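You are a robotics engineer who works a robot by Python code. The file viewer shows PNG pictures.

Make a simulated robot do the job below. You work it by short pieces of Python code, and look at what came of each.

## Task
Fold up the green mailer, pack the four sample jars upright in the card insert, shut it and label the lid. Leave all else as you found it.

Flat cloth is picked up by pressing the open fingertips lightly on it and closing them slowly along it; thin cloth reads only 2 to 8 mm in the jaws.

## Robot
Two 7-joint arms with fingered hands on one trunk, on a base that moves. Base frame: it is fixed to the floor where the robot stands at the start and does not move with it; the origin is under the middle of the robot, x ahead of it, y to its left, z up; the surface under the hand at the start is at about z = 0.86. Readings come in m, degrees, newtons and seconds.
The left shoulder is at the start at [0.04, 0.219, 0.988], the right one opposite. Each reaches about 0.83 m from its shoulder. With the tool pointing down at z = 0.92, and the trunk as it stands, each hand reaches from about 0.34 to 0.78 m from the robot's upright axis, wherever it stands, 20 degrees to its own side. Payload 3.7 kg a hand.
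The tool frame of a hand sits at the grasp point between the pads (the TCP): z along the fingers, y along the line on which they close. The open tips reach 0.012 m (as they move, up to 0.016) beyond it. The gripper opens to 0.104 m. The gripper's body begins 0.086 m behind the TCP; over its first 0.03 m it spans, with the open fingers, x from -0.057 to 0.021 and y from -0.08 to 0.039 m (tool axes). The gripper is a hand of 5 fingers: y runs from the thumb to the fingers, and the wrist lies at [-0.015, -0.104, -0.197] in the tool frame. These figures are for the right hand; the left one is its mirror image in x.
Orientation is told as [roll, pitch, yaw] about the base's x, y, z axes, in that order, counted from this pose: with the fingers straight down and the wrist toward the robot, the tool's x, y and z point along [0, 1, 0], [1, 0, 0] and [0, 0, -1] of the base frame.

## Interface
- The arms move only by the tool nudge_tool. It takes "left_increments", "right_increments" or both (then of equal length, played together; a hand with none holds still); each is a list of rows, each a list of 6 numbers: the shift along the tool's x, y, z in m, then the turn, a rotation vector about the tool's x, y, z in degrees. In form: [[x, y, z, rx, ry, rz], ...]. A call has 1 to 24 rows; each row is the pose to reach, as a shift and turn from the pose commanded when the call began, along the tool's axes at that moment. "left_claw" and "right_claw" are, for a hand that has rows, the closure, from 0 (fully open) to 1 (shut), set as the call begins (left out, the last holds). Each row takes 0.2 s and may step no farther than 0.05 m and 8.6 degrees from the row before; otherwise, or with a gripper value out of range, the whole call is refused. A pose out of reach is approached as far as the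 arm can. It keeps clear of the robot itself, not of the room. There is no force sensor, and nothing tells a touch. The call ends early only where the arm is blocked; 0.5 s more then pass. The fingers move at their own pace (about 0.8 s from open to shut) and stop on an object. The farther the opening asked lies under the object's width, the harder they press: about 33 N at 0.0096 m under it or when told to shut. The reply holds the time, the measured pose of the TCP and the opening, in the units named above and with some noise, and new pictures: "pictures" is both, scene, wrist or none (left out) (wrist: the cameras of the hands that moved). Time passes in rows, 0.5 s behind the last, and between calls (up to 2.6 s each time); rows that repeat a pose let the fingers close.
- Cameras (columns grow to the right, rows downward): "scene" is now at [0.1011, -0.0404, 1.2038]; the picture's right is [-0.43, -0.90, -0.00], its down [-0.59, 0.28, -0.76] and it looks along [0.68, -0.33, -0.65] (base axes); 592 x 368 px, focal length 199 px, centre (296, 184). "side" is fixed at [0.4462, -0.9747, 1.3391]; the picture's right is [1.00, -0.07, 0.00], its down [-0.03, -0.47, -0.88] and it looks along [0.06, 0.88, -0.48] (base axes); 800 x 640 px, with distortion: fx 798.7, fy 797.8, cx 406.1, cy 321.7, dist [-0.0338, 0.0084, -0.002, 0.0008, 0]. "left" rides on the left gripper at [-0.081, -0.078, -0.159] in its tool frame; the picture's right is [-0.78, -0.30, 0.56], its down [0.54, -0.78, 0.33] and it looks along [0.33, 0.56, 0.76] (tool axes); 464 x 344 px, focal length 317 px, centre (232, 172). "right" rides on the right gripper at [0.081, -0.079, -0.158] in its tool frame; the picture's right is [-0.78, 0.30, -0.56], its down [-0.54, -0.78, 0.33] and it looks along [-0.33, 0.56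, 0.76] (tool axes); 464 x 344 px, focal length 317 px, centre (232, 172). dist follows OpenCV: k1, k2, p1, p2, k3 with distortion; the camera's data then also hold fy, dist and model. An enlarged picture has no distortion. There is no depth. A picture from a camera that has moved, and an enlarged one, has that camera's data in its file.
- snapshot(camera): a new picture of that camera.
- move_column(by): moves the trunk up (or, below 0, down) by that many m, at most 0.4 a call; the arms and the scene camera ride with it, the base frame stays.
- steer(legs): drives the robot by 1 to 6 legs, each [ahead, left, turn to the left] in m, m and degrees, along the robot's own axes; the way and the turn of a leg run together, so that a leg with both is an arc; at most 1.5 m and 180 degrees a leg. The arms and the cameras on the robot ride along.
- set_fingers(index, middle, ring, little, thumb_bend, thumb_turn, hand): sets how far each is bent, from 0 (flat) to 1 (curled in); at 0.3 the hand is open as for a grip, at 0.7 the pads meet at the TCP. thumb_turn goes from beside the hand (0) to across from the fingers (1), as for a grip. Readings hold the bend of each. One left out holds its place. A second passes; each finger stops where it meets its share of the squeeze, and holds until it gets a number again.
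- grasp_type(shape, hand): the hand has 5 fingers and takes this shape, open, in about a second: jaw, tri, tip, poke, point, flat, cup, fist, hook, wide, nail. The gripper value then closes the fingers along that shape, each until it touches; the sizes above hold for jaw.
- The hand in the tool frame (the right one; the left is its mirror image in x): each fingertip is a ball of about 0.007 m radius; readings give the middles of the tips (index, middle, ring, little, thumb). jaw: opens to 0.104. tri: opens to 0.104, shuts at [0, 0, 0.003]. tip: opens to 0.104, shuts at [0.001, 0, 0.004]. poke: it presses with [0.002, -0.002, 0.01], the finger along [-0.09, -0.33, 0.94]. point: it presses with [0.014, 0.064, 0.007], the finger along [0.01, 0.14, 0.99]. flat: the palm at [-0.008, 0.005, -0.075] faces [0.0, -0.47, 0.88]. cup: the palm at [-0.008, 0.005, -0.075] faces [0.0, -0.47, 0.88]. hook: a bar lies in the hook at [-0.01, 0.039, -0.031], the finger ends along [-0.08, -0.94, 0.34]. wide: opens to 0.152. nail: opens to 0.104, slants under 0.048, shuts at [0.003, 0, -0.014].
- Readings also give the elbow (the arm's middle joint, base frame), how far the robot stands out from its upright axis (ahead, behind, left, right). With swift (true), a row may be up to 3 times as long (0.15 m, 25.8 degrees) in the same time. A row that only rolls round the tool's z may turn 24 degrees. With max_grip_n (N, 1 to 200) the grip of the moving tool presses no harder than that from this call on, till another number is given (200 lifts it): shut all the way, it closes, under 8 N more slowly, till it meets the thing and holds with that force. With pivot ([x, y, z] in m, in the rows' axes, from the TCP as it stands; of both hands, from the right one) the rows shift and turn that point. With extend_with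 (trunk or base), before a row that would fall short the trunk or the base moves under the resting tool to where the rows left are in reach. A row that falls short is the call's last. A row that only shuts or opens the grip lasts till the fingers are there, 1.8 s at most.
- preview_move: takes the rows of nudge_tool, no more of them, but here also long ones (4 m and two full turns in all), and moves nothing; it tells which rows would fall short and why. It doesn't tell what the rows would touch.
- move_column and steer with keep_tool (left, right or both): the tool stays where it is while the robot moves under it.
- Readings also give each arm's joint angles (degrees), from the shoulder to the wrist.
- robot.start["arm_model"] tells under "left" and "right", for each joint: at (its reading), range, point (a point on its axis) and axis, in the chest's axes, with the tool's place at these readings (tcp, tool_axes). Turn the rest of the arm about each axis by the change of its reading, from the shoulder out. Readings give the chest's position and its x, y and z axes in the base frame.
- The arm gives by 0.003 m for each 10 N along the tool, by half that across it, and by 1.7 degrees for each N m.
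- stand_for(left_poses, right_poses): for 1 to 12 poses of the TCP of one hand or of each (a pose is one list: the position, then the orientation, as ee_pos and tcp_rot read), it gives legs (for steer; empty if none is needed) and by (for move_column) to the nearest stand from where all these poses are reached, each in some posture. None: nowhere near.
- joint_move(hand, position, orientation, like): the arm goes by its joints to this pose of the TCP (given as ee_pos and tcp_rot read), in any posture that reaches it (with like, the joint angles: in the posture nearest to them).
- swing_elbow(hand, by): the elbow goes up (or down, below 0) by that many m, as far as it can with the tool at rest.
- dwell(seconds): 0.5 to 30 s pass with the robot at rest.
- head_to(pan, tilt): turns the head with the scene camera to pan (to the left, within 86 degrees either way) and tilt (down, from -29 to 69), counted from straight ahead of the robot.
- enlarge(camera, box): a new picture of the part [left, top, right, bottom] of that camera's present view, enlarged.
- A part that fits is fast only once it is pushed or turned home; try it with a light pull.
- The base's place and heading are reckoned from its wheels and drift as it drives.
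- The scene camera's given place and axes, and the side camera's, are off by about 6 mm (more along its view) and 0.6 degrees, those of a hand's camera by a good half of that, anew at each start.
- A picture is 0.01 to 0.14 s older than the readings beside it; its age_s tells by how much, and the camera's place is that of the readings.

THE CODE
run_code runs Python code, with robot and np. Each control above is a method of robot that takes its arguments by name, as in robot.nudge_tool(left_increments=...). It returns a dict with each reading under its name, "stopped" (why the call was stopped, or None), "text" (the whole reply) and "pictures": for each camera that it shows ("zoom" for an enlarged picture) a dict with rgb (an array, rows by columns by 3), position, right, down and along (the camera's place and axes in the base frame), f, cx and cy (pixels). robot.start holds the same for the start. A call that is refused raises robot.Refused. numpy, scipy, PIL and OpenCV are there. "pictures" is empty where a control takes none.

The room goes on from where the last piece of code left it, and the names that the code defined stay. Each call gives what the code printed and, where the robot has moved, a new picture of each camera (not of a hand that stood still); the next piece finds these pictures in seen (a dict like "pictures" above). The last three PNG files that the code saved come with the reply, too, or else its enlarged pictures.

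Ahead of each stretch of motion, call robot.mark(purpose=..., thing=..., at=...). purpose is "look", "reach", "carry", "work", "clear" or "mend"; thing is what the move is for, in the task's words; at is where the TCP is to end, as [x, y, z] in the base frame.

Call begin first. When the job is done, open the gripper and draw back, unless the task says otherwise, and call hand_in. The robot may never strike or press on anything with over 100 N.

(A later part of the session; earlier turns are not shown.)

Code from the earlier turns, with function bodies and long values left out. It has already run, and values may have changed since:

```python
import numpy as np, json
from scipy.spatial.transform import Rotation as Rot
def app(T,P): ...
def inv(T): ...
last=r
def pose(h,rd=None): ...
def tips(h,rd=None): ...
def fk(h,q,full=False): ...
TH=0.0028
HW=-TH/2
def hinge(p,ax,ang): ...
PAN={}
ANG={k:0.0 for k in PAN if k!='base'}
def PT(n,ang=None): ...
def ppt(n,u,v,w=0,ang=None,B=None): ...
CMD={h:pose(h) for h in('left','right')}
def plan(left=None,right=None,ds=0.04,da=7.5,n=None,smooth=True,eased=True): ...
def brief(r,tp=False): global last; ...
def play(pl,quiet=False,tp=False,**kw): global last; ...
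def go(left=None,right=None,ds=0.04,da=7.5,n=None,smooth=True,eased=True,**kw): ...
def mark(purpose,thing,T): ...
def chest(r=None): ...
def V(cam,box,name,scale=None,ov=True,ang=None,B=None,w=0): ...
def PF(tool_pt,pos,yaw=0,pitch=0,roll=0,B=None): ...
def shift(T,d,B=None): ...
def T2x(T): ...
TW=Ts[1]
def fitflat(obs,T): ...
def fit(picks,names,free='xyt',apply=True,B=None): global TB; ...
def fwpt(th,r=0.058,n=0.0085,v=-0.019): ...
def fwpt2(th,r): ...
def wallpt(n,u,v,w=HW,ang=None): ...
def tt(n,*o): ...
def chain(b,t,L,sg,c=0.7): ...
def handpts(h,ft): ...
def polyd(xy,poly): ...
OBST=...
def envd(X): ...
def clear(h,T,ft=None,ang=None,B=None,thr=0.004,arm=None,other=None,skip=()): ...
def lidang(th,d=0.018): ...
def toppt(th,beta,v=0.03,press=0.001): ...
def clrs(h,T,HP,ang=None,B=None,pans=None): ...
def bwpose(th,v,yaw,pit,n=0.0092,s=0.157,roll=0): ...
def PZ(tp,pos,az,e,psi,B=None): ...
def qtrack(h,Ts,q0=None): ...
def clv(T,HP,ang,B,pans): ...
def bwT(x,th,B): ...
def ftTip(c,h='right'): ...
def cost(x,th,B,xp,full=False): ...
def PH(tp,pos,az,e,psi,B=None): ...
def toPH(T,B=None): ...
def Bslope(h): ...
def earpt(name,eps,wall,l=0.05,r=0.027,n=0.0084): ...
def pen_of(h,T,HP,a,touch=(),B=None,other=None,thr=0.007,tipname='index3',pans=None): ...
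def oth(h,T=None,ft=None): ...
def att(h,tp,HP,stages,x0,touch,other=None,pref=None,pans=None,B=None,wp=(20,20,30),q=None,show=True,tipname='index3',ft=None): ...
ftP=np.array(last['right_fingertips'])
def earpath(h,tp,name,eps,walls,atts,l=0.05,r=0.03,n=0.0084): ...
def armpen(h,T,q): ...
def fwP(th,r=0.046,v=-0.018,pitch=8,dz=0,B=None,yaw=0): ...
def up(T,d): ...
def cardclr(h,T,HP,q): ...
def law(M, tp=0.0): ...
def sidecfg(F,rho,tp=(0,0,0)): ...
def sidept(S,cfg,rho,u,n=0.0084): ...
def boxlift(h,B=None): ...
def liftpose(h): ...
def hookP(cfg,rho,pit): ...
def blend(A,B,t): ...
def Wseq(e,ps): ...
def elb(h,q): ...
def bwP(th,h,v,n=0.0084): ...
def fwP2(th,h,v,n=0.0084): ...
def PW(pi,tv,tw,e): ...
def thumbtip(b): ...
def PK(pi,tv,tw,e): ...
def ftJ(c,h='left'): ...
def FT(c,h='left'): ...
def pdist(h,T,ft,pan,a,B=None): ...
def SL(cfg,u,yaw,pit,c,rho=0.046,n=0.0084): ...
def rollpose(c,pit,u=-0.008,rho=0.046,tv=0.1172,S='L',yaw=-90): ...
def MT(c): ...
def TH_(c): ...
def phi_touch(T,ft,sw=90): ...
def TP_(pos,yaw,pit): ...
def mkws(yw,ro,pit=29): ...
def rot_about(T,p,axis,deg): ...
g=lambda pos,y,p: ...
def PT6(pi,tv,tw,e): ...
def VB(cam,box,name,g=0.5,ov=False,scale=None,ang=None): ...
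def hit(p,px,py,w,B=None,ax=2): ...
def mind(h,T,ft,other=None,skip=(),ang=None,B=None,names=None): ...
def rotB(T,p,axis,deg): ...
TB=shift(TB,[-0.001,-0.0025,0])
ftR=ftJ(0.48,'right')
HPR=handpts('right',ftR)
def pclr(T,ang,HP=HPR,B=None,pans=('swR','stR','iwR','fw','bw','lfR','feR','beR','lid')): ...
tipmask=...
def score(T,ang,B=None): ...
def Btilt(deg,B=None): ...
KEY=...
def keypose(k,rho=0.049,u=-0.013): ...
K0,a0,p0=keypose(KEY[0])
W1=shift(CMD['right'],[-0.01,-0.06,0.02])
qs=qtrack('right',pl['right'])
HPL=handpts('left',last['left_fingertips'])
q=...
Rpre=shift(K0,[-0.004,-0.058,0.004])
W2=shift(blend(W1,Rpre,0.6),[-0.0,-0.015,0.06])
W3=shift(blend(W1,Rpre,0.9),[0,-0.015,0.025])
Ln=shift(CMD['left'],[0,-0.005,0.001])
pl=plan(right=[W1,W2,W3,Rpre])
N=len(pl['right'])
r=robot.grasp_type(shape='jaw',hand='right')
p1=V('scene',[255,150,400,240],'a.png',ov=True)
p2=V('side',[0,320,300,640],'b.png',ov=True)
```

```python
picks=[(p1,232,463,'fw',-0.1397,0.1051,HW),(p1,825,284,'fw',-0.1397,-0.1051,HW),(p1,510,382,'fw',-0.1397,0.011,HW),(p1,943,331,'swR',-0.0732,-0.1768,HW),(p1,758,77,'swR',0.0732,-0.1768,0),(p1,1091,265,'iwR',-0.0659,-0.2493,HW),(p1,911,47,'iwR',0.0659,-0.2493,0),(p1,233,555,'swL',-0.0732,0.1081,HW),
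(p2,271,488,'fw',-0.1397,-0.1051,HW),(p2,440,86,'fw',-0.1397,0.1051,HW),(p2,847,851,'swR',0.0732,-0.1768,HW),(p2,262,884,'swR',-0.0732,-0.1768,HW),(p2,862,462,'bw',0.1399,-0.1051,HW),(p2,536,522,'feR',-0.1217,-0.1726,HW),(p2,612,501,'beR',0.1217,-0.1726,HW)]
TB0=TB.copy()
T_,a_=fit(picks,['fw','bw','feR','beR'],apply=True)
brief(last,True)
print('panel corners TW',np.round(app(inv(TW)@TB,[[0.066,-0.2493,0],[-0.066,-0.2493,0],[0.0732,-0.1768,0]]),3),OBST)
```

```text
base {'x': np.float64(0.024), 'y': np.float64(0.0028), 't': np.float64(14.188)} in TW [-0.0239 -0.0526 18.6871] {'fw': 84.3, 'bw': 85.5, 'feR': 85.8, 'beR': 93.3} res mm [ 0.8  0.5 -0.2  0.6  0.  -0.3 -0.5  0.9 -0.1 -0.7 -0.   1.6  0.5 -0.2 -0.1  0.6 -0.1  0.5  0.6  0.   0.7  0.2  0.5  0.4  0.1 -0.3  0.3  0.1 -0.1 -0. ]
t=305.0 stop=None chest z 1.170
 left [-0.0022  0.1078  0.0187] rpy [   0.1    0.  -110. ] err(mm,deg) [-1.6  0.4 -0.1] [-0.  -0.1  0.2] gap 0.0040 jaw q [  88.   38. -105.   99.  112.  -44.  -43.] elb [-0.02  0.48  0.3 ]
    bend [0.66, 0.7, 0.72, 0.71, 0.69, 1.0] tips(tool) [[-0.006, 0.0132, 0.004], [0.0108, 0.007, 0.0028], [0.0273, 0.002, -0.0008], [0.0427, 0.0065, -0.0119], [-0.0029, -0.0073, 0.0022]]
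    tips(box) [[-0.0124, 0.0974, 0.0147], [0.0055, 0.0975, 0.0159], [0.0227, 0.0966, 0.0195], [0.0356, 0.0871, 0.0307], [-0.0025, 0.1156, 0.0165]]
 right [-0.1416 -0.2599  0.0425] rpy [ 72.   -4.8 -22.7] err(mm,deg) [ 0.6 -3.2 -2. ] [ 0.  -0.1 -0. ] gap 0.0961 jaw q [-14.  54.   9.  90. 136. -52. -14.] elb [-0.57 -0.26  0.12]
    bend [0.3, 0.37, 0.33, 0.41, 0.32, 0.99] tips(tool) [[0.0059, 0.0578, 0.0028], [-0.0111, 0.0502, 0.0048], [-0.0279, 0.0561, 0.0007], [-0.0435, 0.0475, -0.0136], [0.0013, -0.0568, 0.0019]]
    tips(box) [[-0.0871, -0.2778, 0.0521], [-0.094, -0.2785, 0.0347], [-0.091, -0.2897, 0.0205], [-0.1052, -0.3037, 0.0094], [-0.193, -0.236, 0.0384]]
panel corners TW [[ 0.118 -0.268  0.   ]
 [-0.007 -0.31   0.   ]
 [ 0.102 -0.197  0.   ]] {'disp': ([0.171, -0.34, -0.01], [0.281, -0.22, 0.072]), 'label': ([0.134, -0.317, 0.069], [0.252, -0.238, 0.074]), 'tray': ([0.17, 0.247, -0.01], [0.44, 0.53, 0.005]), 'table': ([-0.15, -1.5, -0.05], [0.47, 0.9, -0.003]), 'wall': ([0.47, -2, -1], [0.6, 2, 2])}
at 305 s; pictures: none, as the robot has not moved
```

```python
piv=np.array([-0.002,0.105,0.0])
for rel in (0,-8,-14):
    T=rot_about(CMD['left'],piv,[0,0,1],rel);q,_=qtrack('left',[T])[-1]
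    print('rel',rel,clear('left',T,thr=0.02,skip=['base','swL','stL','iwL','feL','beL','table']))
def Lpose(yaw,tilt,T0=None):
    T=CMD['left'] if T0 is None else T0
    T=Btilt(tilt)@inv(TB)@T
    return rot_about(T,piv,[0,0,1],yaw)
for yaw,t in ((-12,0),(-22,0),(-22,10),(-22,20),(-22,25)):
    T=Lpose(yaw,t);q,e_=qtrack('left',[blend(CMD['left'],T,x) for x in (0.33,0.66,1)])[-1]
    print(yaw,t,np.round(q),round(e_,4),'card',cardclr('left',T,HPL,q),'elb',np.round(app(inv(TW)@chest(),fk('left',q,True)[1][3]),2),'wrist',np.round(app(inv(TW)@T,[0.015,-0.104,-0.197]),3))
# right hand against the panel as it swings back
for yaw in (-10,-19,-25):
    B=TB@hinge(piv,[0,0,1],yaw);print(yaw,clear('right',pose('right',last),B=B,thr=0.03,skip=['table']))
```

```text
rel 0 lfL:flange+17,wrist+17
rel -8 lfL:flange+7,wrist+6
rel -14 lfL:palm+19,flange+0,wrist-2
-12 0 [  86.   35. -101.   92.  118.  -54.  -59.] 0.0 card 81 elb [-0.19  0.38  0.28] wrist [-0.02   0.146  0.216]
-22 0 [ 85.  32. -99.  87. 121. -61. -70.] 0.0 card 77 elb [-0.18  0.36  0.28] wrist [-0.003  0.138  0.216]
-22 10 [ 79.  36. -94.  86. 127. -60. -80.] 0.0 card 51 elb [-0.2   0.39  0.26] wrist [-0.001  0.174  0.197]
-22 20 [ 72.  39. -88.  84. 134. -61. -91.] 0.0001 card 23 elb [-0.21  0.4   0.23] wrist [0.001 0.207 0.172]
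-22 25 [ 69.  40. -86.  83. 138. -62. -97.] 0.0002 card 9 elb [-0.22  0.4   0.22] wrist [0.002 0.222 0.157]
-10 
-19 
-25
at 305 s; pictures: none, as the robot has not moved
```

```python
L_flat=Lpose(-21,0)
La=Lpose(-13,6);Lb=Lpose(-21,18)
mark('work','mailer',Lb)
go(left=[La,Lb],n=7,tp=True)
p1=V('scene',[255,140,410,240],'a.png',ov=False)
p2=V('side',[0,320,300,640],'b.png',ov=False)
```

```text
t=307.1 stop=None chest z 1.170
 left [0.0006 0.1127 0.019 ] rpy [   6.   -16.8 -132.2] err(mm,deg) [-1.9 -0.4  0.6] [ 0.3  0.2 -0.2] gap 0.0029 jaw q [ 73.  40. -88.  86. 131. -60. -87.] elb [-0.03  0.49  0.24]
    bend [0.64, 0.68, 0.71, 0.71, 0.69, 1.0] tips(tool) [[-0.0083, 0.0127, 0.0047], [0.0107, 0.0089, 0.004], [0.0268, 0.0061, -0.0011], [0.0437, 0.0061, -0.0126], [0.0001, -0.0069, 0.0023]]
    tips(box) [[-0.0144, 0.1077, 0.0174], [0.0025, 0.0983, 0.0188], [0.0171, 0.0914, 0.0245], [0.0312, 0.0837, 0.0371], [0.0048, 0.1169, 0.0148]]
 right [-0.1416 -0.2599  0.0424] rpy [ 72.   -4.8 -22.7] err(mm,deg) [ 0.6 -3.2 -2.1] [ 0.  -0.1 -0. ] gap 0.1039 jaw q [-14.  54.   9.  90. 136. -52. -14.] elb [-0.57 -0.26  0.12]
    bend [0.3, 0.3, 0.3, 0.31, 0.3, 0.97] tips(tool) [[0.0059, 0.0578, 0.0028], [-0.0109, 0.059, 0.0038], [-0.0281, 0.0595, -0.0005], [-0.0429, 0.0573, -0.0188], [0.0008, -0.0587, 0.0024]]
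    tips(box) [[-0.0871, -0.2778, 0.052], [-0.0863, -0.2827, 0.0358], [-0.0883, -0.2921, 0.0209], [-0.0982, -0.3118, 0.0123], [-0.1946, -0.235, 0.0375]]
at 307 s; pictures: scene, right, left, side, a.png, b.png
```

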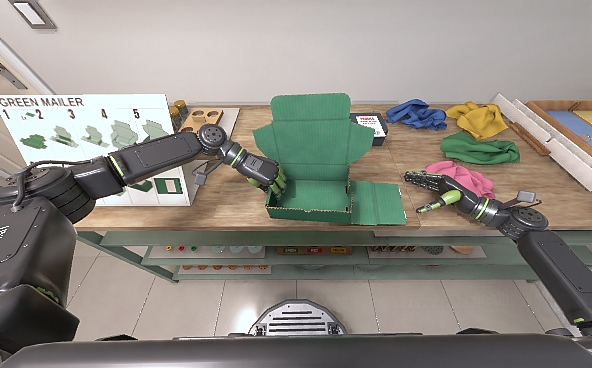

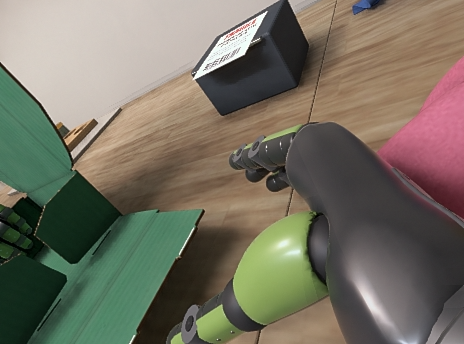

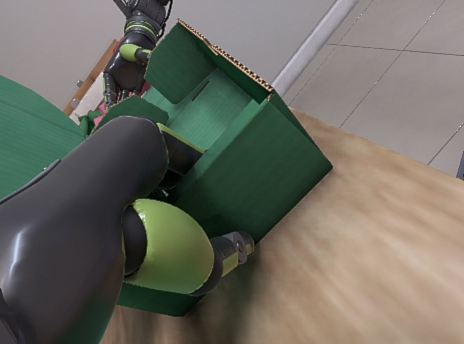

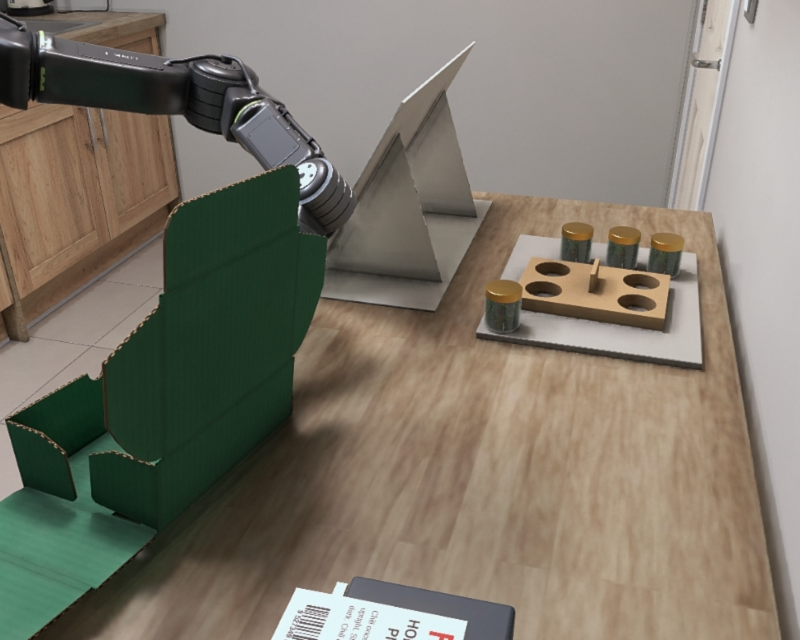

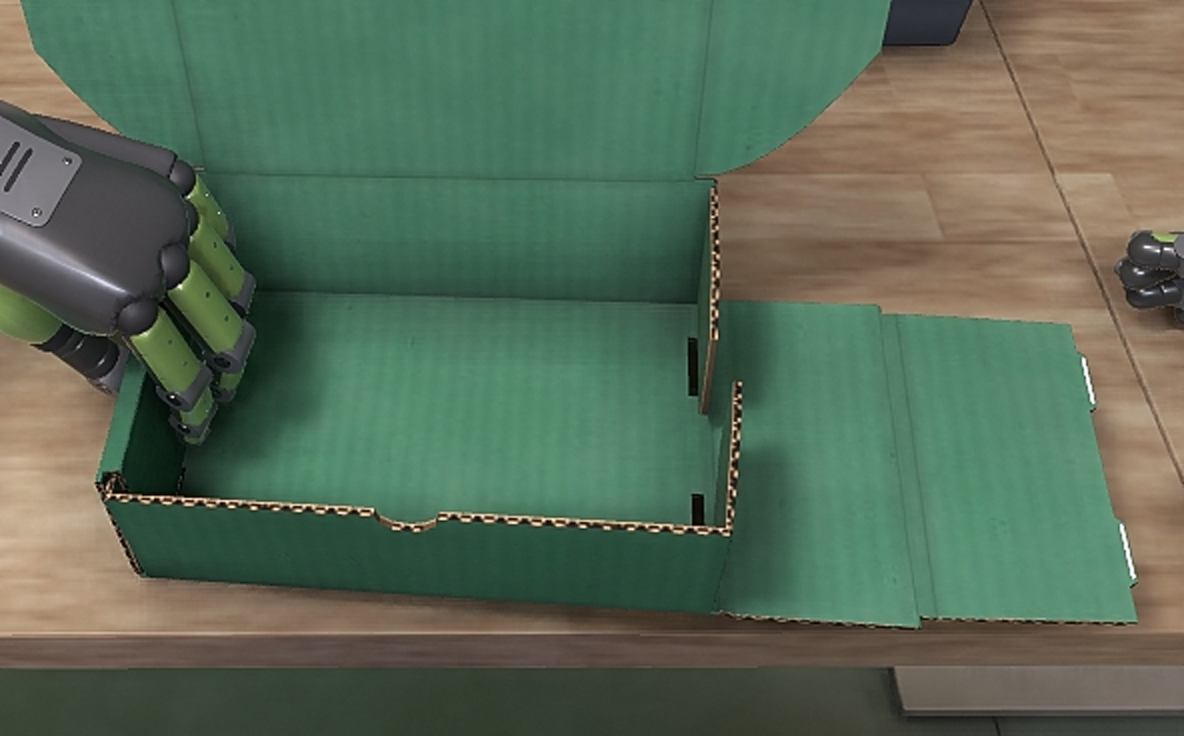

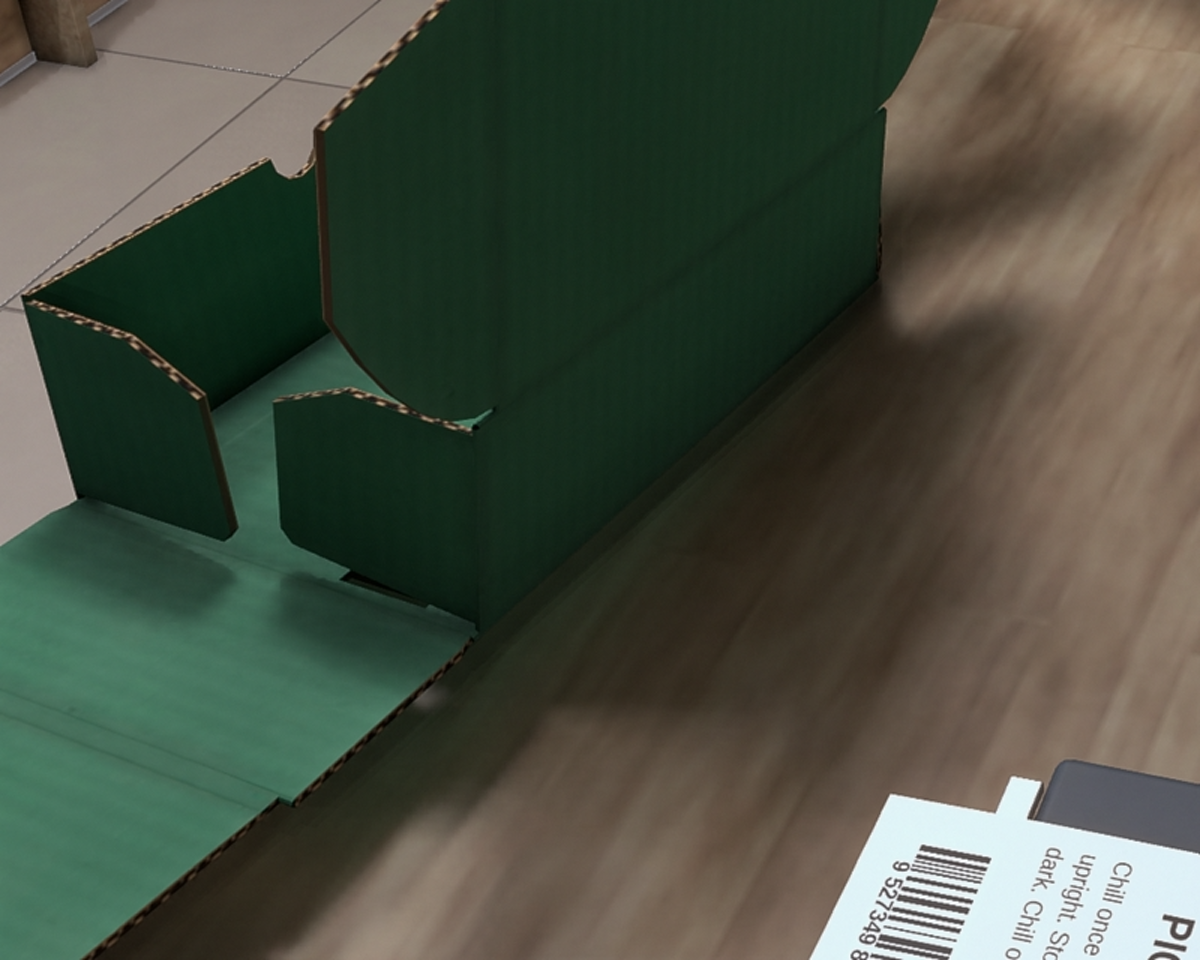

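```python
TBprev=TB.copy()
TB=TB@hinge(piv,[0,0,1],-26)@hinge([0,0.1095,-0.0028],[-1,0,0],5)
picks=[(p1,106,495,'fw',-0.1397,0.1051,HW),(p1,730,532,'fw',-0.1397,-0.1051,HW),(p1,376,512,'fw',-0.1397,0.011,HW),(p1,920,627,'swR',-0.0732,-0.1768,HW),(p1,879,305,'swR',0.0732,-0.1768,0),(p1,1137,622,'iwR',-0.0659,-0.2493,HW),(p1,1071,325,'iwR',0.0659,-0.2493,0),(p1,140,574,'swL',-0.0732,0.1081,HW),(p1,696,178,'bw',0.1399,-0.0971,0),
(p2,27,297,'fw',-0.1397,-0.1051,HW),(p2,268,160,'fw',-0.1397,-0.011,HW),(p2,294,804,'swR',0.0732,-0.1768,HW),(p2,473,640,'swR',0.0732,-0.1081,HW),(p2,320,129,'lfR',0.2523,-0.1561,HW),(p2,327,320,'lfR',0.2022,-0.1561,HW),(p2,203,396,'feR',-0.1217,-0.1726,HW),(p2,275,402,'beR',0.1217,-0.1726,HW),(p2,878,278,'swL',0.0732,0.1081,HW),(p2,885,109,'bw',0.1399,0.1051,-0.0028)]
T_,a_=fit(picks,['fw','bw','feR','beR','swR'],free='xyzrpt',apply=True)
M=inv(TW)@TB;print(np.round(M[:3,3],4),np.round(Rot.from_matrix(M[:3,:3]).as_euler('xyz',degrees=True),1))
print('corners TW',np.round(app(M,[ppt('iwR',u,v,-0.0028,None,np.eye(4)) for u,v in ((0.066,-0.2493),(-0.066,-0.2493))]+[[0.07,0.1095,-0.0028],[-0.07,0.1095,-0.0028],[-0.07,-0.108,-0.0028]]),4))
print(np.round(app(inv(TW),tips('right',last)),3),np.round(app(inv(TW),tips('left',last)),3))
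```

```text
base {'x': np.float64(-0.0005), 'y': np.float64(0.0011), 'z': np.float64(0.0022), 'r': np.float64(-0.5412), 'p': np.float64(-0.309), 't': np.float64(-0.9762)} in TW [-0.0711 -0.0562 -8.2585] {'fw': 84.7, 'bw': 84.4, 'feR': 85.4, 'beR': 90.7, 'swR': 0.8} res mm [ 1.2 -0.1  0.6  0.1  0.5 -0.4 -0.6  0.4 -0.2 -0.3 -0.7  0.3 -0.7 -0.6  1.1  0.6 -0.1  2.1 -0.9 -0.7 -0.4 -0.7 -0.5 -0.6  0.6  0.2 -0.2  0.   0.1 -0.2  0.1  0.3 -0.3 -0.4  0.9 -0.   1.   0.4]
[-0.0711 -0.0562  0.0117] [-5.5 -0.4 -8.3]
corners TW [[-0.0416 -0.3113  0.0352]
 [-0.1722 -0.2923  0.0343]
 [ 0.0139  0.0414 -0.0012]
 [-0.1247  0.0615 -0.0022]
 [-0.1559 -0.1527  0.0188]]
[[-0.017 -0.344  0.052]
 [-0.015 -0.348  0.036]
 [-0.014 -0.358  0.021]
 [-0.017 -0.379  0.012]
 [-0.133 -0.338  0.038]] [[-0.072  0.045  0.017]
 [-0.053  0.041  0.019]
 [-0.037  0.039  0.024]
 [-0.021  0.037  0.037]
 [-0.057  0.06   0.015]]
at 307 s; pictures: none, as the robot has not moved
```

```python
pW=app(inv(TW)@TBprev,piv)
def rotW(T,p,deg): return TW@hinge(p,[0,0,1],deg)@inv(TW)@T
Lc=shift(rotW(CMD['left'],pW,7),[0,0,0.036],B=TW)
TBair=TB.copy()
# where the box will lie when it is flat again
TB=TW@frame_xy(-0.0575,-0.0575,0) if 'frame_xy' in globals() else TW@np.array([[1,0,0,-0.0575],[0,1,0,-0.0575],[0,0,1,0],[0,0,0,1.]])
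K0,a0,p0=keypose(KEY[0])
Rpre=shift(K0,[0,-0.052,0.003])
q,_=qtrack('left',[Lc])[-1];print(cardclr('left',Lc,HPL,q))
mark('work','mailer',Lc)
go(left=[Lc],right=[Rpre],n=4,right_claw=0.48,tp=True)
p1=V('scene',[255,130,410,230],'a.png',ov=False)
p2=V('side',[0,280,300,600],'b.png',ov=False)
```

```text
46
t=308.4 stop=None chest z 1.171
 left [-0.0016  0.1128  0.0553] rpy [   6.2  -17.2 -106.3] err(mm,deg) [-0.2 -0.1  0.9] [-0.3  0.3  0.1] gap 0.0024 jaw q [ 78.  44. -89.  94. 131. -53. -78.] elb [-0.17  0.48  0.26]
    bend [0.68, 0.7, 0.71, 0.71, 0.69, 1.0] tips(tool) [[-0.0042, 0.0108, 0.0042], [0.012, 0.0079, 0.0042], [0.0272, 0.0055, -0.0023], [0.0436, 0.006, -0.0118], [0.003, -0.0092, 0.0028]]
    tips(box) [[-0.0085, 0.1026, 0.0541], [0.0079, 0.1013, 0.0549], [0.0231, 0.1017, 0.0619], [0.0385, 0.1002, 0.0728], [0.0038, 0.1196, 0.0502]]
 right [-0.0469 -0.277   0.0428] rpy [71.9 -4.5 -8.6] err(mm,deg) [ 0.  -2.1 -0.7] [ 0.   0.3 -0.1] gap 0.0525 jaw q [-27.  53.  17. 100. 136. -44. -14.] elb [-0.47 -0.42  0.13]
    bend [0.52, 0.5, 0.49, 0.49, 0.48, 1.0] tips(tool) [[0.006, 0.0314, 0.004], [-0.0112, 0.0334, 0.0042], [-0.0282, 0.0351, -0.0007], [-0.042, 0.0357, -0.0127], [0.0006, -0.0348, 0.0024]]
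    tips(box) [[-0.0154, -0.276, 0.0497], [-0.013, -0.2816, 0.0335], [-0.0116, -0.2919, 0.019], [-0.0127, -0.3076, 0.0097], [-0.0808, -0.2694, 0.0399]]
at 308 s; pictures: scene, right, left, side, a.png, b.png
```

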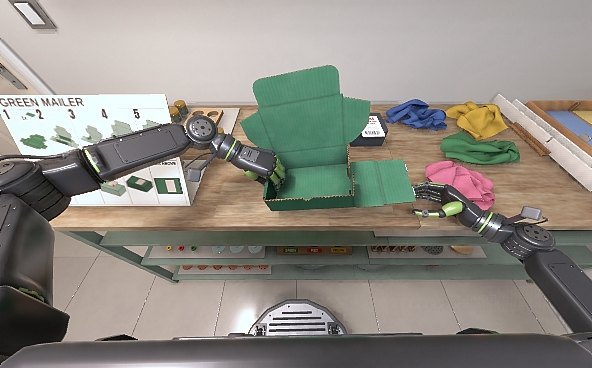

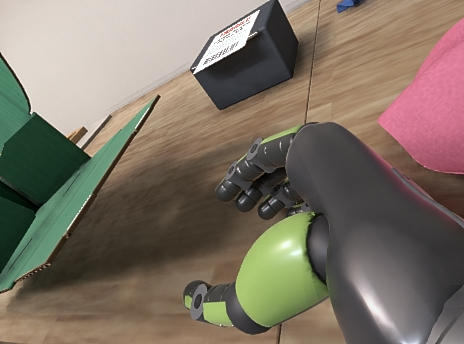

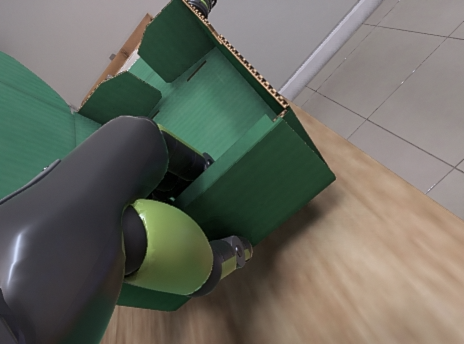

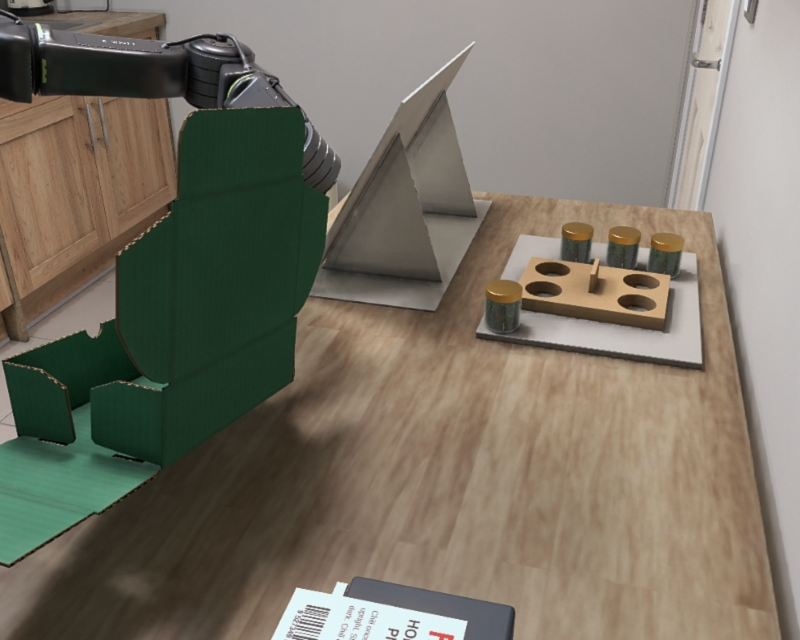

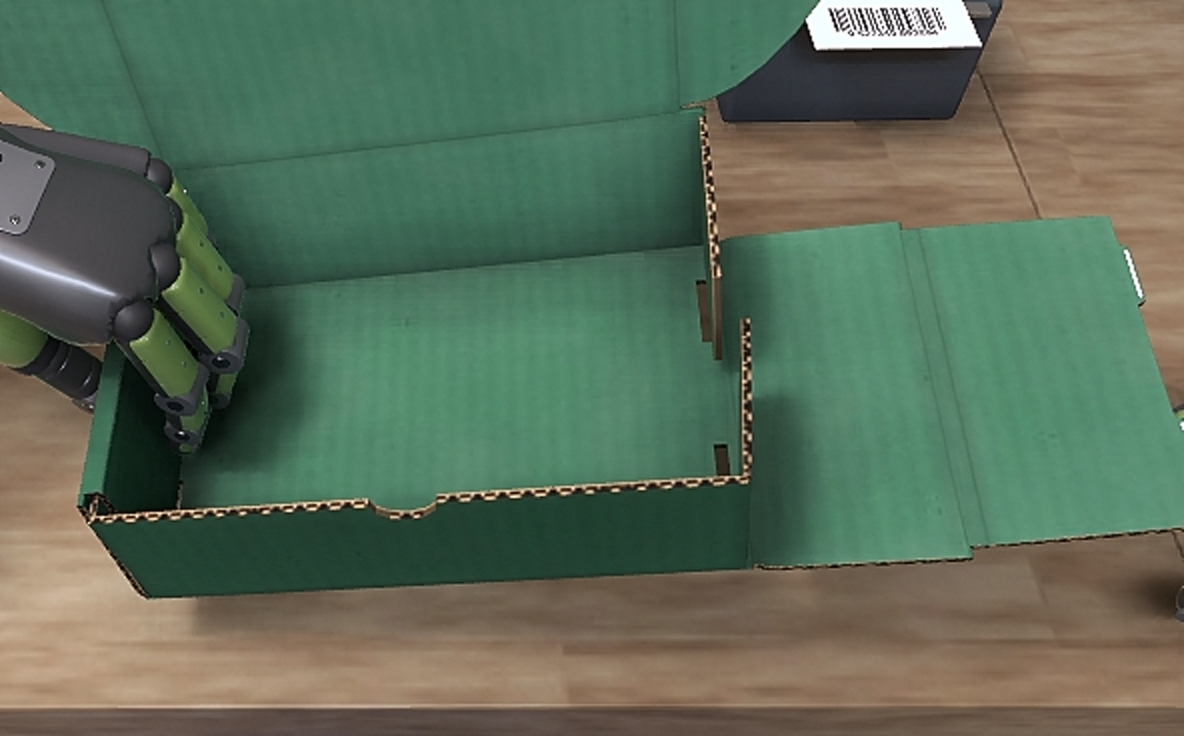

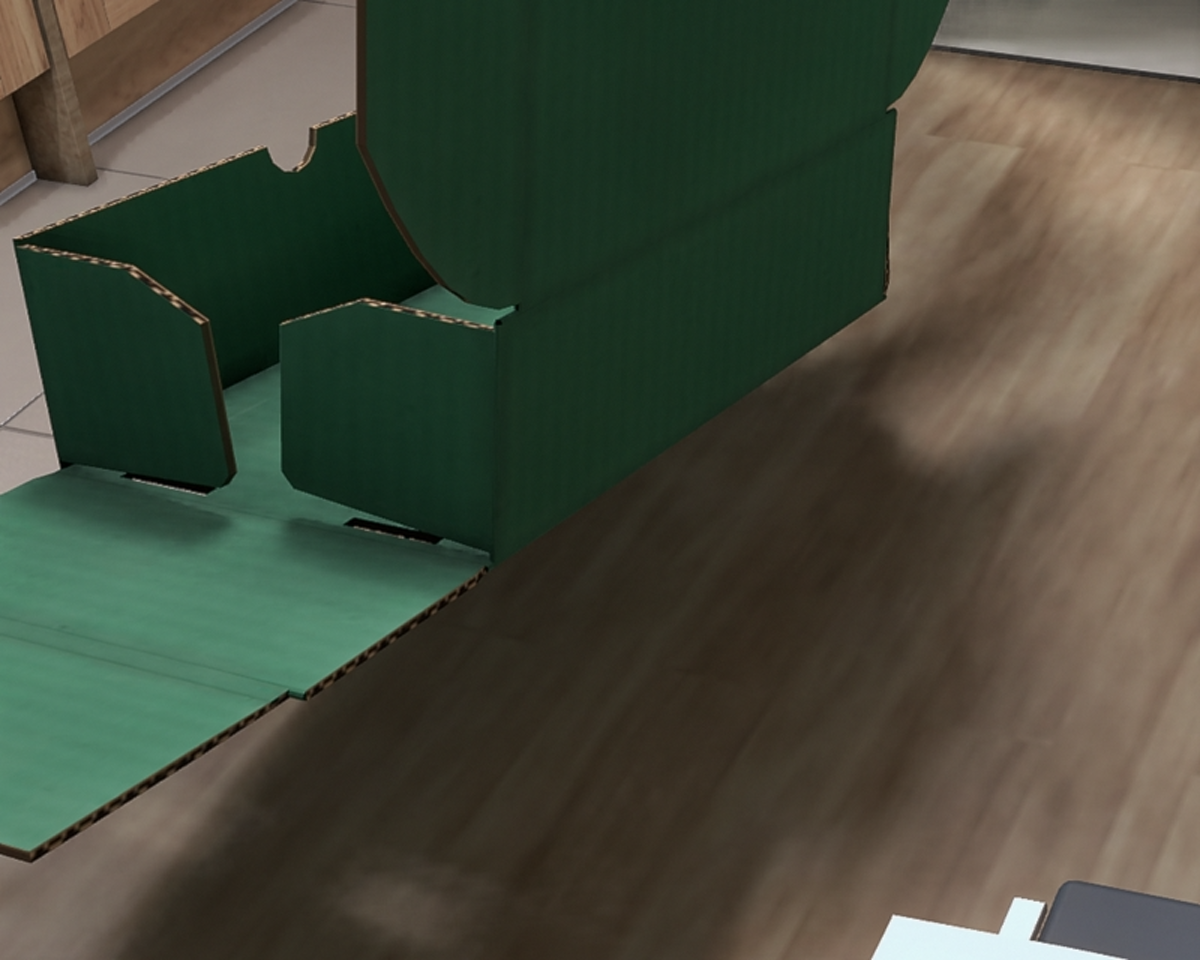

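```python
B0=shift(TB@hinge([0,0.1095,-0.0028],[-1,0,0],10),[0,0,0.036],B=TW)
picks=[(p1,92,520,'fw',-0.1397,0.1051,HW),(p1,749,479,'fw',-0.1397,-0.1051,HW),(p1,369,502,'fw',-0.1397,0.011,HW),(p1,971,558,'swR',-0.0732,-0.1768,HW),(p1,899,223,'swR',0.0732,-0.1768,0),(p1,1109,217,'iwR',0.0659,-0.2493,0),(p1,145,595,'swL',-0.0732,0.1081,HW),(p1,680,107,'bw',0.1399,-0.0971,0),
(p2,17,241,'fw',-0.1397,-0.1051,HW),(p2,265,149,'fw',-0.1397,-0.011,HW),(p2,304,696,'swR',0.0732,-0.1768,HW),(p2,488,570,'swR',0.0732,-0.1081,HW),(p2,33,856,'iwR',0.0659,-0.2493,HW),(p2,362,145,'lfR',0.2022,-0.1561,HW),(p2,205,322,'feR',-0.1217,-0.1726,HW),(p2,281,323,'beR',0.1217,-0.1726,HW),(p2,885,295,'swL',0.0732,0.1081,HW),(p2,895,110,'bw',0.1399,0.1051,-0.0028)]
Bair,a_=fit(picks,['fw','bw','feR','beR','swR'],free='xyzrpt',apply=False,B=B0)
M=inv(TB)@Bair;print(np.round(M[:3,3],4),np.round(Rot.from_matrix(M[:3,:3]).as_euler('xyz',degrees=True),1))
print('corners',np.round(app(M,[[0.066,-0.2493,-0.0028],[-0.066,-0.2493,-0.0028],[0.07,0.1095,-0.0028],[-0.07,0.1095,-0.0028]]),4))
```

```text
base {'x': np.float64(-0.0051), 'y': np.float64(-0.0015), 'z': np.float64(0.0058), 'r': np.float64(-2.0536), 'p': np.float64(-1.9806), 't': np.float64(-5.3657)} in TW [-0.0626 -0.0558 -4.9418] {'fw': 84.3, 'bw': 85.3, 'feR': 83.7, 'beR': 89.7, 'swR': 0.7} res mm [-0.5 -1.1  0.2  0.8  0.1 -0.1  0.8  1.9  2.1  0.8  2.6  1.1  1.2  1.   2.3  4.1  0.1 -0.5 -1.  -0.8  3.1 -0.7  3.  -0.4  2.4 -0.8  1.2 -1.5  0.1  0.3  0.4  1.3  1.3  0.3  0.3 -0.6]
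[-0.0051  0.0017  0.0609] [-12.   -2.9  -4.9]
corners [[ 0.0371 -0.2473  0.1133]
 [-0.0943 -0.2359  0.1067]
 [ 0.075   0.1017  0.0389]
 [-0.0643  0.1137  0.0319]]
at 308 s; pictures: none, as the robot has not moved
```

```python
K0,a0,p0=keypose(KEY[0])
R1=shift(K0,[-0.005,-0.003,0.003])
Ld=shift(rotW(CMD['left'],pW,4),[0,0,-0.034],B=TW)
ftL=ftJ(0.1,'left')
Lp=PF(ftL[1],[0.003,0.034,0.002],-97,-3)
print(clear('left',Lp,ftL,thr=0.008), np.round(app(inv(TB)@Lp,ftL),4))
Lmid=shift(blend(Ld,Lp,0.55),[0,0.004,0.006])
for t in (0.3,0.6,1.0): print(t,clear('left',blend(Ld,Lmid,t),ftJ(1-0.9*t),B=Btilt(9),thr=0.004))
mark('reach','mailer right side wall',R1)
go(left=[blend(CMD['left'],Ld,0.3),Ld],right=[blend(CMD['right'],R1,0.7),R1],n=5,quiet=True)
mark('work','mailer floor',Lp)
go(left=[Lmid,Lp],right=[blend(R1,K0,0.3),shift(K0,[-0.003,0,0.002])],n=7,left_claw=0.1,tp=True,max_grip_n=200)
p1=V('scene',[255,140,410,240],'a.png',ov=True)
p2=V('side',[0,320,300,640],'b.png',ov=True)
```

```text
table:index3-1,middle3-2,ring3+2,thumb3+5; base:index3-4,middle3-5,ring3-1; swL:thumb1+1; stL:thumb1+1; iwL:thumb1+6 [[-0.0139  0.036   0.0029]
 [ 0.003   0.034   0.002 ]
 [ 0.0196  0.0307  0.0059]
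 [ 0.0347  0.0304  0.0243]
 [ 0.0053  0.1429  0.0096]]
0.3 
0.6 
1.0 
t=311.7 stop=None chest z 1.169
 left [-0.0019  0.0878  0.0141] rpy [  0.1   2.3 -96.7] err(mm,deg) [-0.5 -0.7  5.3] [-0.7 -0.   0.3] gap 0.0938 jaw q [  89.   32. -105.   95.  113.  -47.  -47.] elb [-0.12  0.42  0.29]
    bend [0.34, 0.35, 0.34, 0.37, 0.33, 0.98] tips(tool) [[-0.0051, 0.0542, 0.0033], [0.0101, 0.0529, 0.0038], [0.028, 0.0548, 0.0002], [0.0417, 0.0502, -0.0158], [0.0003, -0.0544, 0.003]]
    tips(box) [[-0.0133, 0.0347, 0.0086], [0.0019, 0.0343, 0.0082], [0.0195, 0.0301, 0.0117], [0.0335, 0.0325, 0.0279], [0.0047, 0.1419, 0.0133]]
 right [-0.05   -0.2247  0.0431] rpy [71.9 -4.5 -8.7] err(mm,deg) [-0.  -1.7  0.6] [ 0.   0.3 -0.2] gap 0.0546 jaw q [-28.  52.  12. 109. 132. -34. -10.] elb [-0.48 -0.42  0.13]
    bend [0.49, 0.49, 0.49, 0.49, 0.49, 1.0] tips(tool) [[0.0054, 0.0333, 0.0039], [-0.0113, 0.034, 0.0036], [-0.0282, 0.0351, -0.0007], [-0.042, 0.0357, -0.0127], [0.0006, -0.0348, 0.0024]]
    tips(box) [[-0.0166, -0.2243, 0.0496], [-0.0156, -0.23, 0.0339], [-0.0147, -0.2396, 0.0193], [-0.0158, -0.2553, 0.01], [-0.0839, -0.217, 0.0402]]
at 312 s; pictures: scene, right, left, side, a.png, b.png
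```

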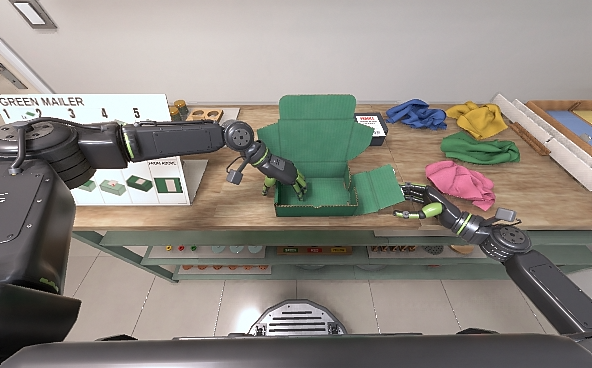

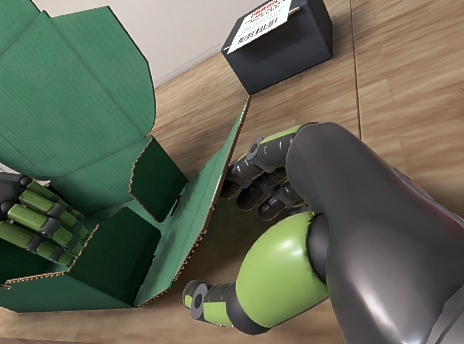

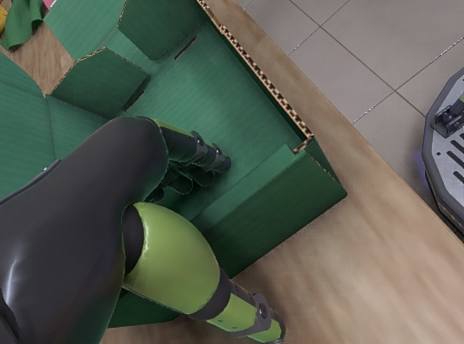

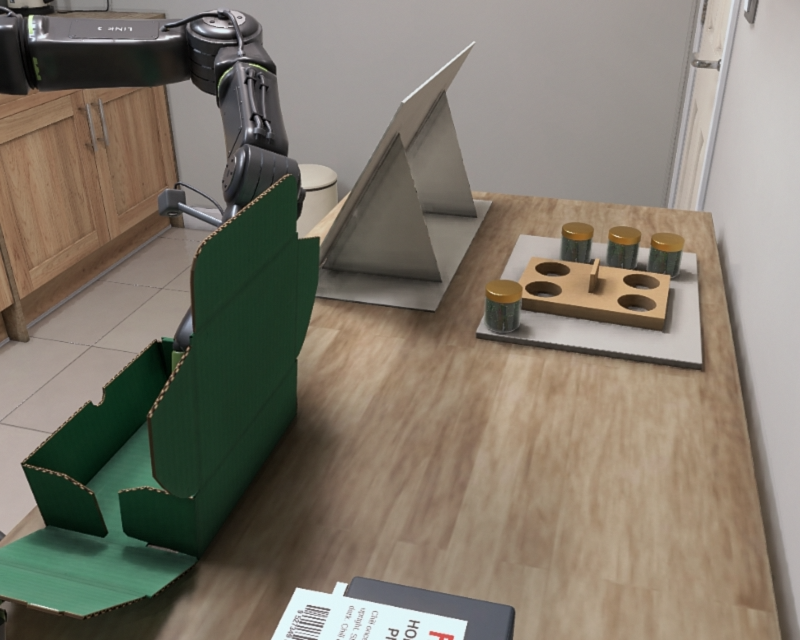

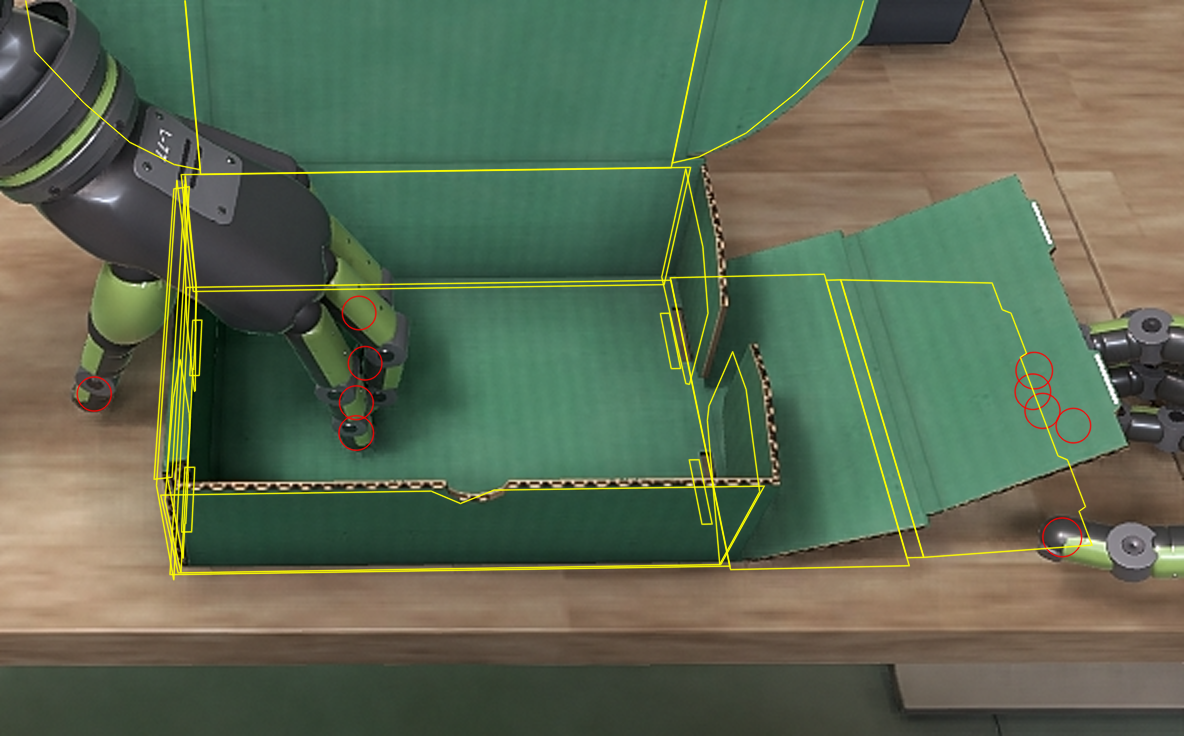

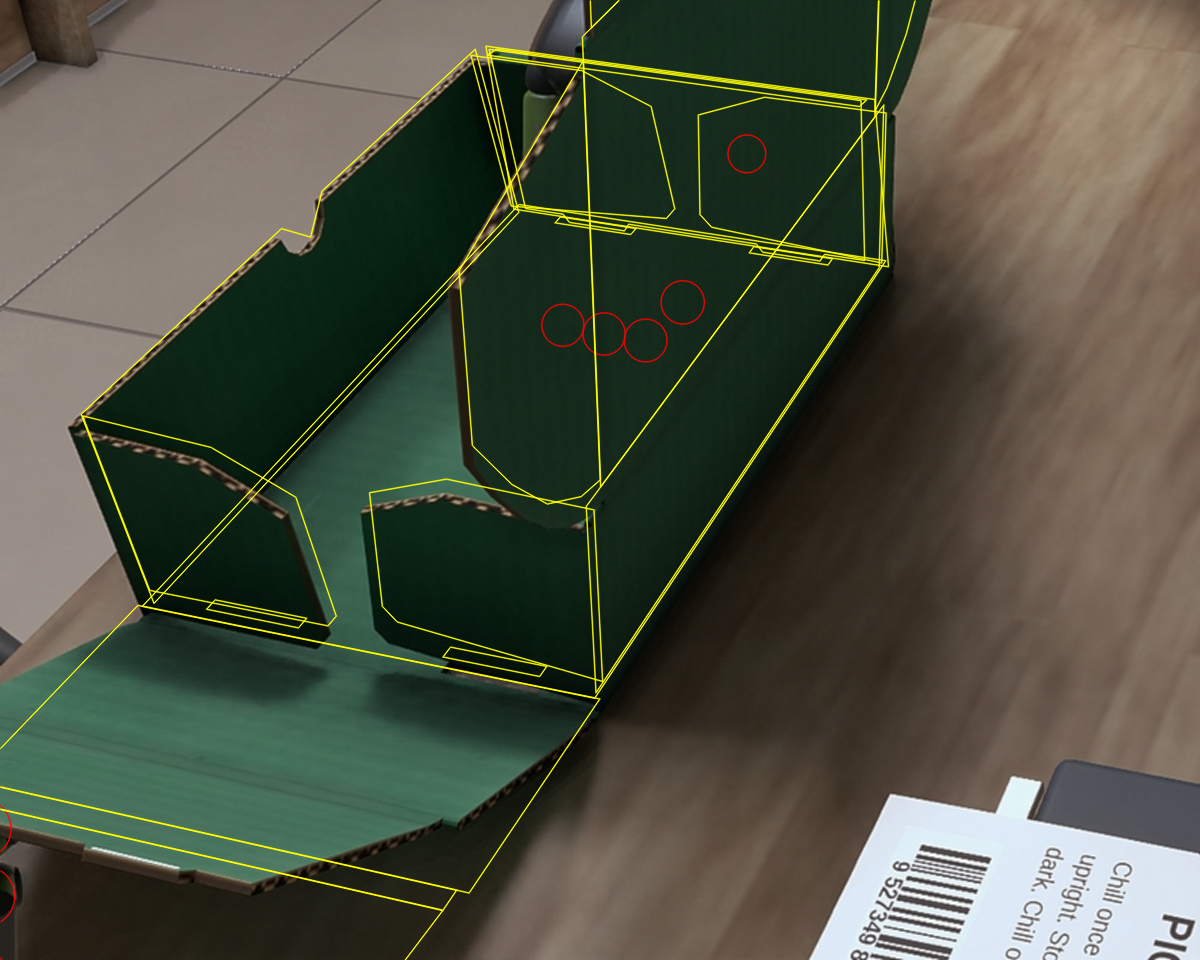

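```python
ANG.update(swR=24,stR=4,iwR=4)
picks=[(p1,779,482,'fw',-0.1397,-0.1051,HW),(p1,447,485,'fw',-0.1397,0.011,HW),(p1,510,484,'fw',-0.1397,-0.011,HW),(p1,927,525,'swR',-0.0732,-0.1768,HW),(p1,841,232,'swR',0.0732,-0.1768,0),(p1,1016,175,'iwR',0.0659,-0.2493,0),(p1,1127,446,'iwR',-0.0659,-0.2493,HW),
(p2,72,428,'fw',-0.1397,-0.1051,HW),(p2,280,241,'fw',-0.1397,-0.011,HW),(p2,460,823,'swR',0.0732,-0.1768,HW),(p2,597,716,'swR',0.0732,-0.1081,HW),(p2,254,888,'iwR',0.0659,-0.2493,HW),(p2,456,289,'lfR',0.2523,-0.1561,HW),(p2,467,468,'lfR',0.2022,-0.1561,HW),(p2,285,515,'feR',-0.1217,-0.1726,HW),(p2,363,511,'beR',0.1217,-0.1726,HW),(p2,891,272,'swL',0.0732,0.1081,HW)]
T_,a_=fit(picks,['fw','bw','feR','beR','swR','iwR'],apply=True)
brief(last,True)
L=app(inv(TB@PT('iwR')),tips('right',last));print('tips on iwR',np.round(L,4),'rho',np.round(-L[:,1]-0.1833,4))
```

```text
base {'x': np.float64(0.0031), 'y': np.float64(-0.006), 't': np.float64(-0.2967)} in TW [-0.0544 -0.0635 -0.2967] {'fw': 85.0, 'bw': 84.6, 'feR': 85.2, 'beR': 91.3, 'swR': 23.8, 'iwR': 8.1} res mm [-0.  -0.  -0.3  0.1 -0.2  0.3  0.3  0.7 -0.9 -0.8 -0.3 -0.3  0.3  0.4 -0.  -0.1 -1.3 -0.5 -0.1  0.2  0.   1.3 -0.1 -0.  -0.3  0.   0.5 -0.6  0.7  0.8 -0.1 -0.1  0.5  1.3]
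t=311.7 stop=None chest z 1.169
 left [-0.0055  0.0938  0.0141] rpy [  0.1   2.3 -96.4] err(mm,deg) [-0.5 -0.7  5.3] [-0.7 -0.   0.3] gap 0.0938 jaw q [  89.   32. -105.   95.  113.  -47.  -47.] elb [-0.13  0.43  0.29]
    bend [0.34, 0.35, 0.34, 0.37, 0.33, 0.98] tips(tool) [[-0.0051, 0.0542, 0.0033], [0.0101, 0.0529, 0.0038], [0.028, 0.0548, 0.0002], [0.0417, 0.0502, -0.0158], [0.0003, -0.0544, 0.003]]
    tips(box) [[-0.0166, 0.0407, 0.0086], [-0.0013, 0.0403, 0.0082], [0.0162, 0.0363, 0.0117], [0.0302, 0.0387, 0.0279], [0.0009, 0.1479, 0.0133]]
 right [-0.0519 -0.2189  0.0431] rpy [71.9 -4.5 -8.4] err(mm,deg) [-0.  -1.7  0.6] [ 0.   0.3 -0.2] gap 0.0546 jaw q [-28.  52.  12. 109. 132. -34. -10.] elb [-0.48 -0.42  0.13]
    bend [0.49, 0.49, 0.49, 0.49, 0.49, 1.0] tips(tool) [[0.0054, 0.0333, 0.0039], [-0.0113, 0.034, 0.0036], [-0.0282, 0.0351, -0.0007], [-0.042, 0.0357, -0.0127], [0.0006, -0.0348, 0.0024]]
    tips(box) [[-0.0186, -0.2184, 0.0496], [-0.0175, -0.2241, 0.0339], [-0.0166, -0.2337, 0.0193], [-0.0176, -0.2494, 0.01], [-0.0859, -0.2114, 0.0402]]
tips on iwR [[-0.0186 -0.2289 -0.0094]
 [-0.0175 -0.2244 -0.0255]
 [-0.0166 -0.2236 -0.0429]
 [-0.0176 -0.2308 -0.0597]
 [-0.0859 -0.2178 -0.013 ]] rho [0.0456 0.0411 0.0403 0.0475 0.0345]
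at 312 s; pictures: none, as the robot has not moved
```

```python
KEY=[(40,19,82,22,62),(55,26,85,28,33),(70,32,88,36,8),(84,40,90,46,0),(90,56,90,55,0),(90,75,90,59,0),(90,92,90,61.5,0)]
US=[-0.0165,-0.0145,-0.013,-0.013,-0.013,-0.013,-0.013]
Ks=[keypose(k,0.0465,u)[0] for k,u in zip(KEY,US)]
Ks=[shift(T,[0,0.0008,0]) for T in Ks]
for T,k in zip(Ks,KEY):
    a={'swR':k[0],'stR':k[1]/2,'iwR':k[1]/2,'feR':90}
    print(k,np.round(app(inv(TB)@T,ftR[[0,4]]),4).tolist(),clear('right',T,ftR,a,thr=0.002,other=('left',pose('left',last),None)))
pl=plan(right=Ks,ds=0.02,da=7.5);print(len(pl['right']))
mark('work','mailer right side wall',Ks[-1])
play(pl,tp=True)
ANG.update(swR=90,stR=46,iwR=46,feR=90)
p1=V('scene',[265,150,380,230],'a.png',ov=True)
p2=V('side',[0,340,280,620],'b.png',ov=True)
```

```text
(40, 19, 82, 22, 62) [[-0.0165, -0.1953, 0.0833], [-0.0762, -0.2021, 0.0487]] iwR:index3-1
(55, 26, 85, 28, 33) [[-0.0145, -0.1647, 0.1055], [-0.0495, -0.1913, 0.052]] iwR:index3-1
(70, 32, 88, 36, 8) [[-0.013, -0.1298, 0.1169], [-0.0181, -0.1711, 0.0615]] iwR:index3-1,middle3+0
(84, 40, 90, 46, 0) [[-0.013, -0.0938, 0.1165], [-0.007, -0.1442, 0.0692]] iwR:index3-1,middle3-1
(90, 56, 90, 55, 0) [[-0.013, -0.0703, 0.106], [-0.007, -0.1275, 0.0672]] iwR:index3-0,middle3-1
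(90, 75, 90, 59, 0) [[-0.013, -0.0605, 0.0926], [-0.007, -0.1203, 0.0579]] iwR:index3-0,middle3-1
(90, 92, 90, 61.5, 0) [[-0.013, -0.0558, 0.0786], [-0.007, -0.117, 0.0465]] swR:thumb3-0; iwR:index3+0,middle3-0
17
t=315.6 stop=None chest z 1.171
 left [-0.0066  0.0929  0.013 ] rpy [  0.2   1.9 -96.3] err(mm,deg) [-1.6 -1.6  4.2] [-1.1 -0.1  0.4] gap 0.0950 jaw q [  88.   32. -105.   95.  113.  -47.  -47.] elb [-0.13  0.43  0.3 ]
    bend [0.34, 0.33, 0.34, 0.37, 0.33, 0.98] tips(tool) [[-0.0051, 0.0542, 0.0033], [0.0114, 0.0557, 0.0051], [0.028, 0.0548, 0.0002], [0.0418, 0.0508, -0.0168], [0.0003, -0.0544, 0.003]]
    tips(box) [[-0.0176, 0.0397, 0.0079], [-0.0013, 0.0365, 0.0061], [0.0153, 0.0354, 0.0111], [0.0293, 0.0373, 0.0282], [-0.0003, 0.147, 0.0118]]
 right [-0.0045 -0.0862  0.0657] rpy [  0.  -28.6  90.2] err(mm,deg) [2.5 1.2 0.3] [0.1 0.  0.2] gap 0.0544 jaw q [ 31.  38. -19.  94. 106. -82. -63.] elb [-0.26 -0.35  0.1 ]
    bend [0.49, 0.49, 0.49, 0.49, 0.49, 1.0] tips(tool) [[0.0054, 0.0333, 0.0039], [-0.0113, 0.034, 0.0036], [-0.0282, 0.0351, -0.0007], [-0.042, 0.0357, -0.0127], [0.0006, -0.0348, 0.0024]]
    tips(box) [[-0.0101, -0.0551, 0.0782], [0.0066, -0.0546, 0.0788], [0.0235, -0.0556, 0.0831], [0.0374, -0.0608, 0.0939], [-0.005, -0.1156, 0.0469]]
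at 316 s; pictures: scene, right, side, a.png, b.png
```

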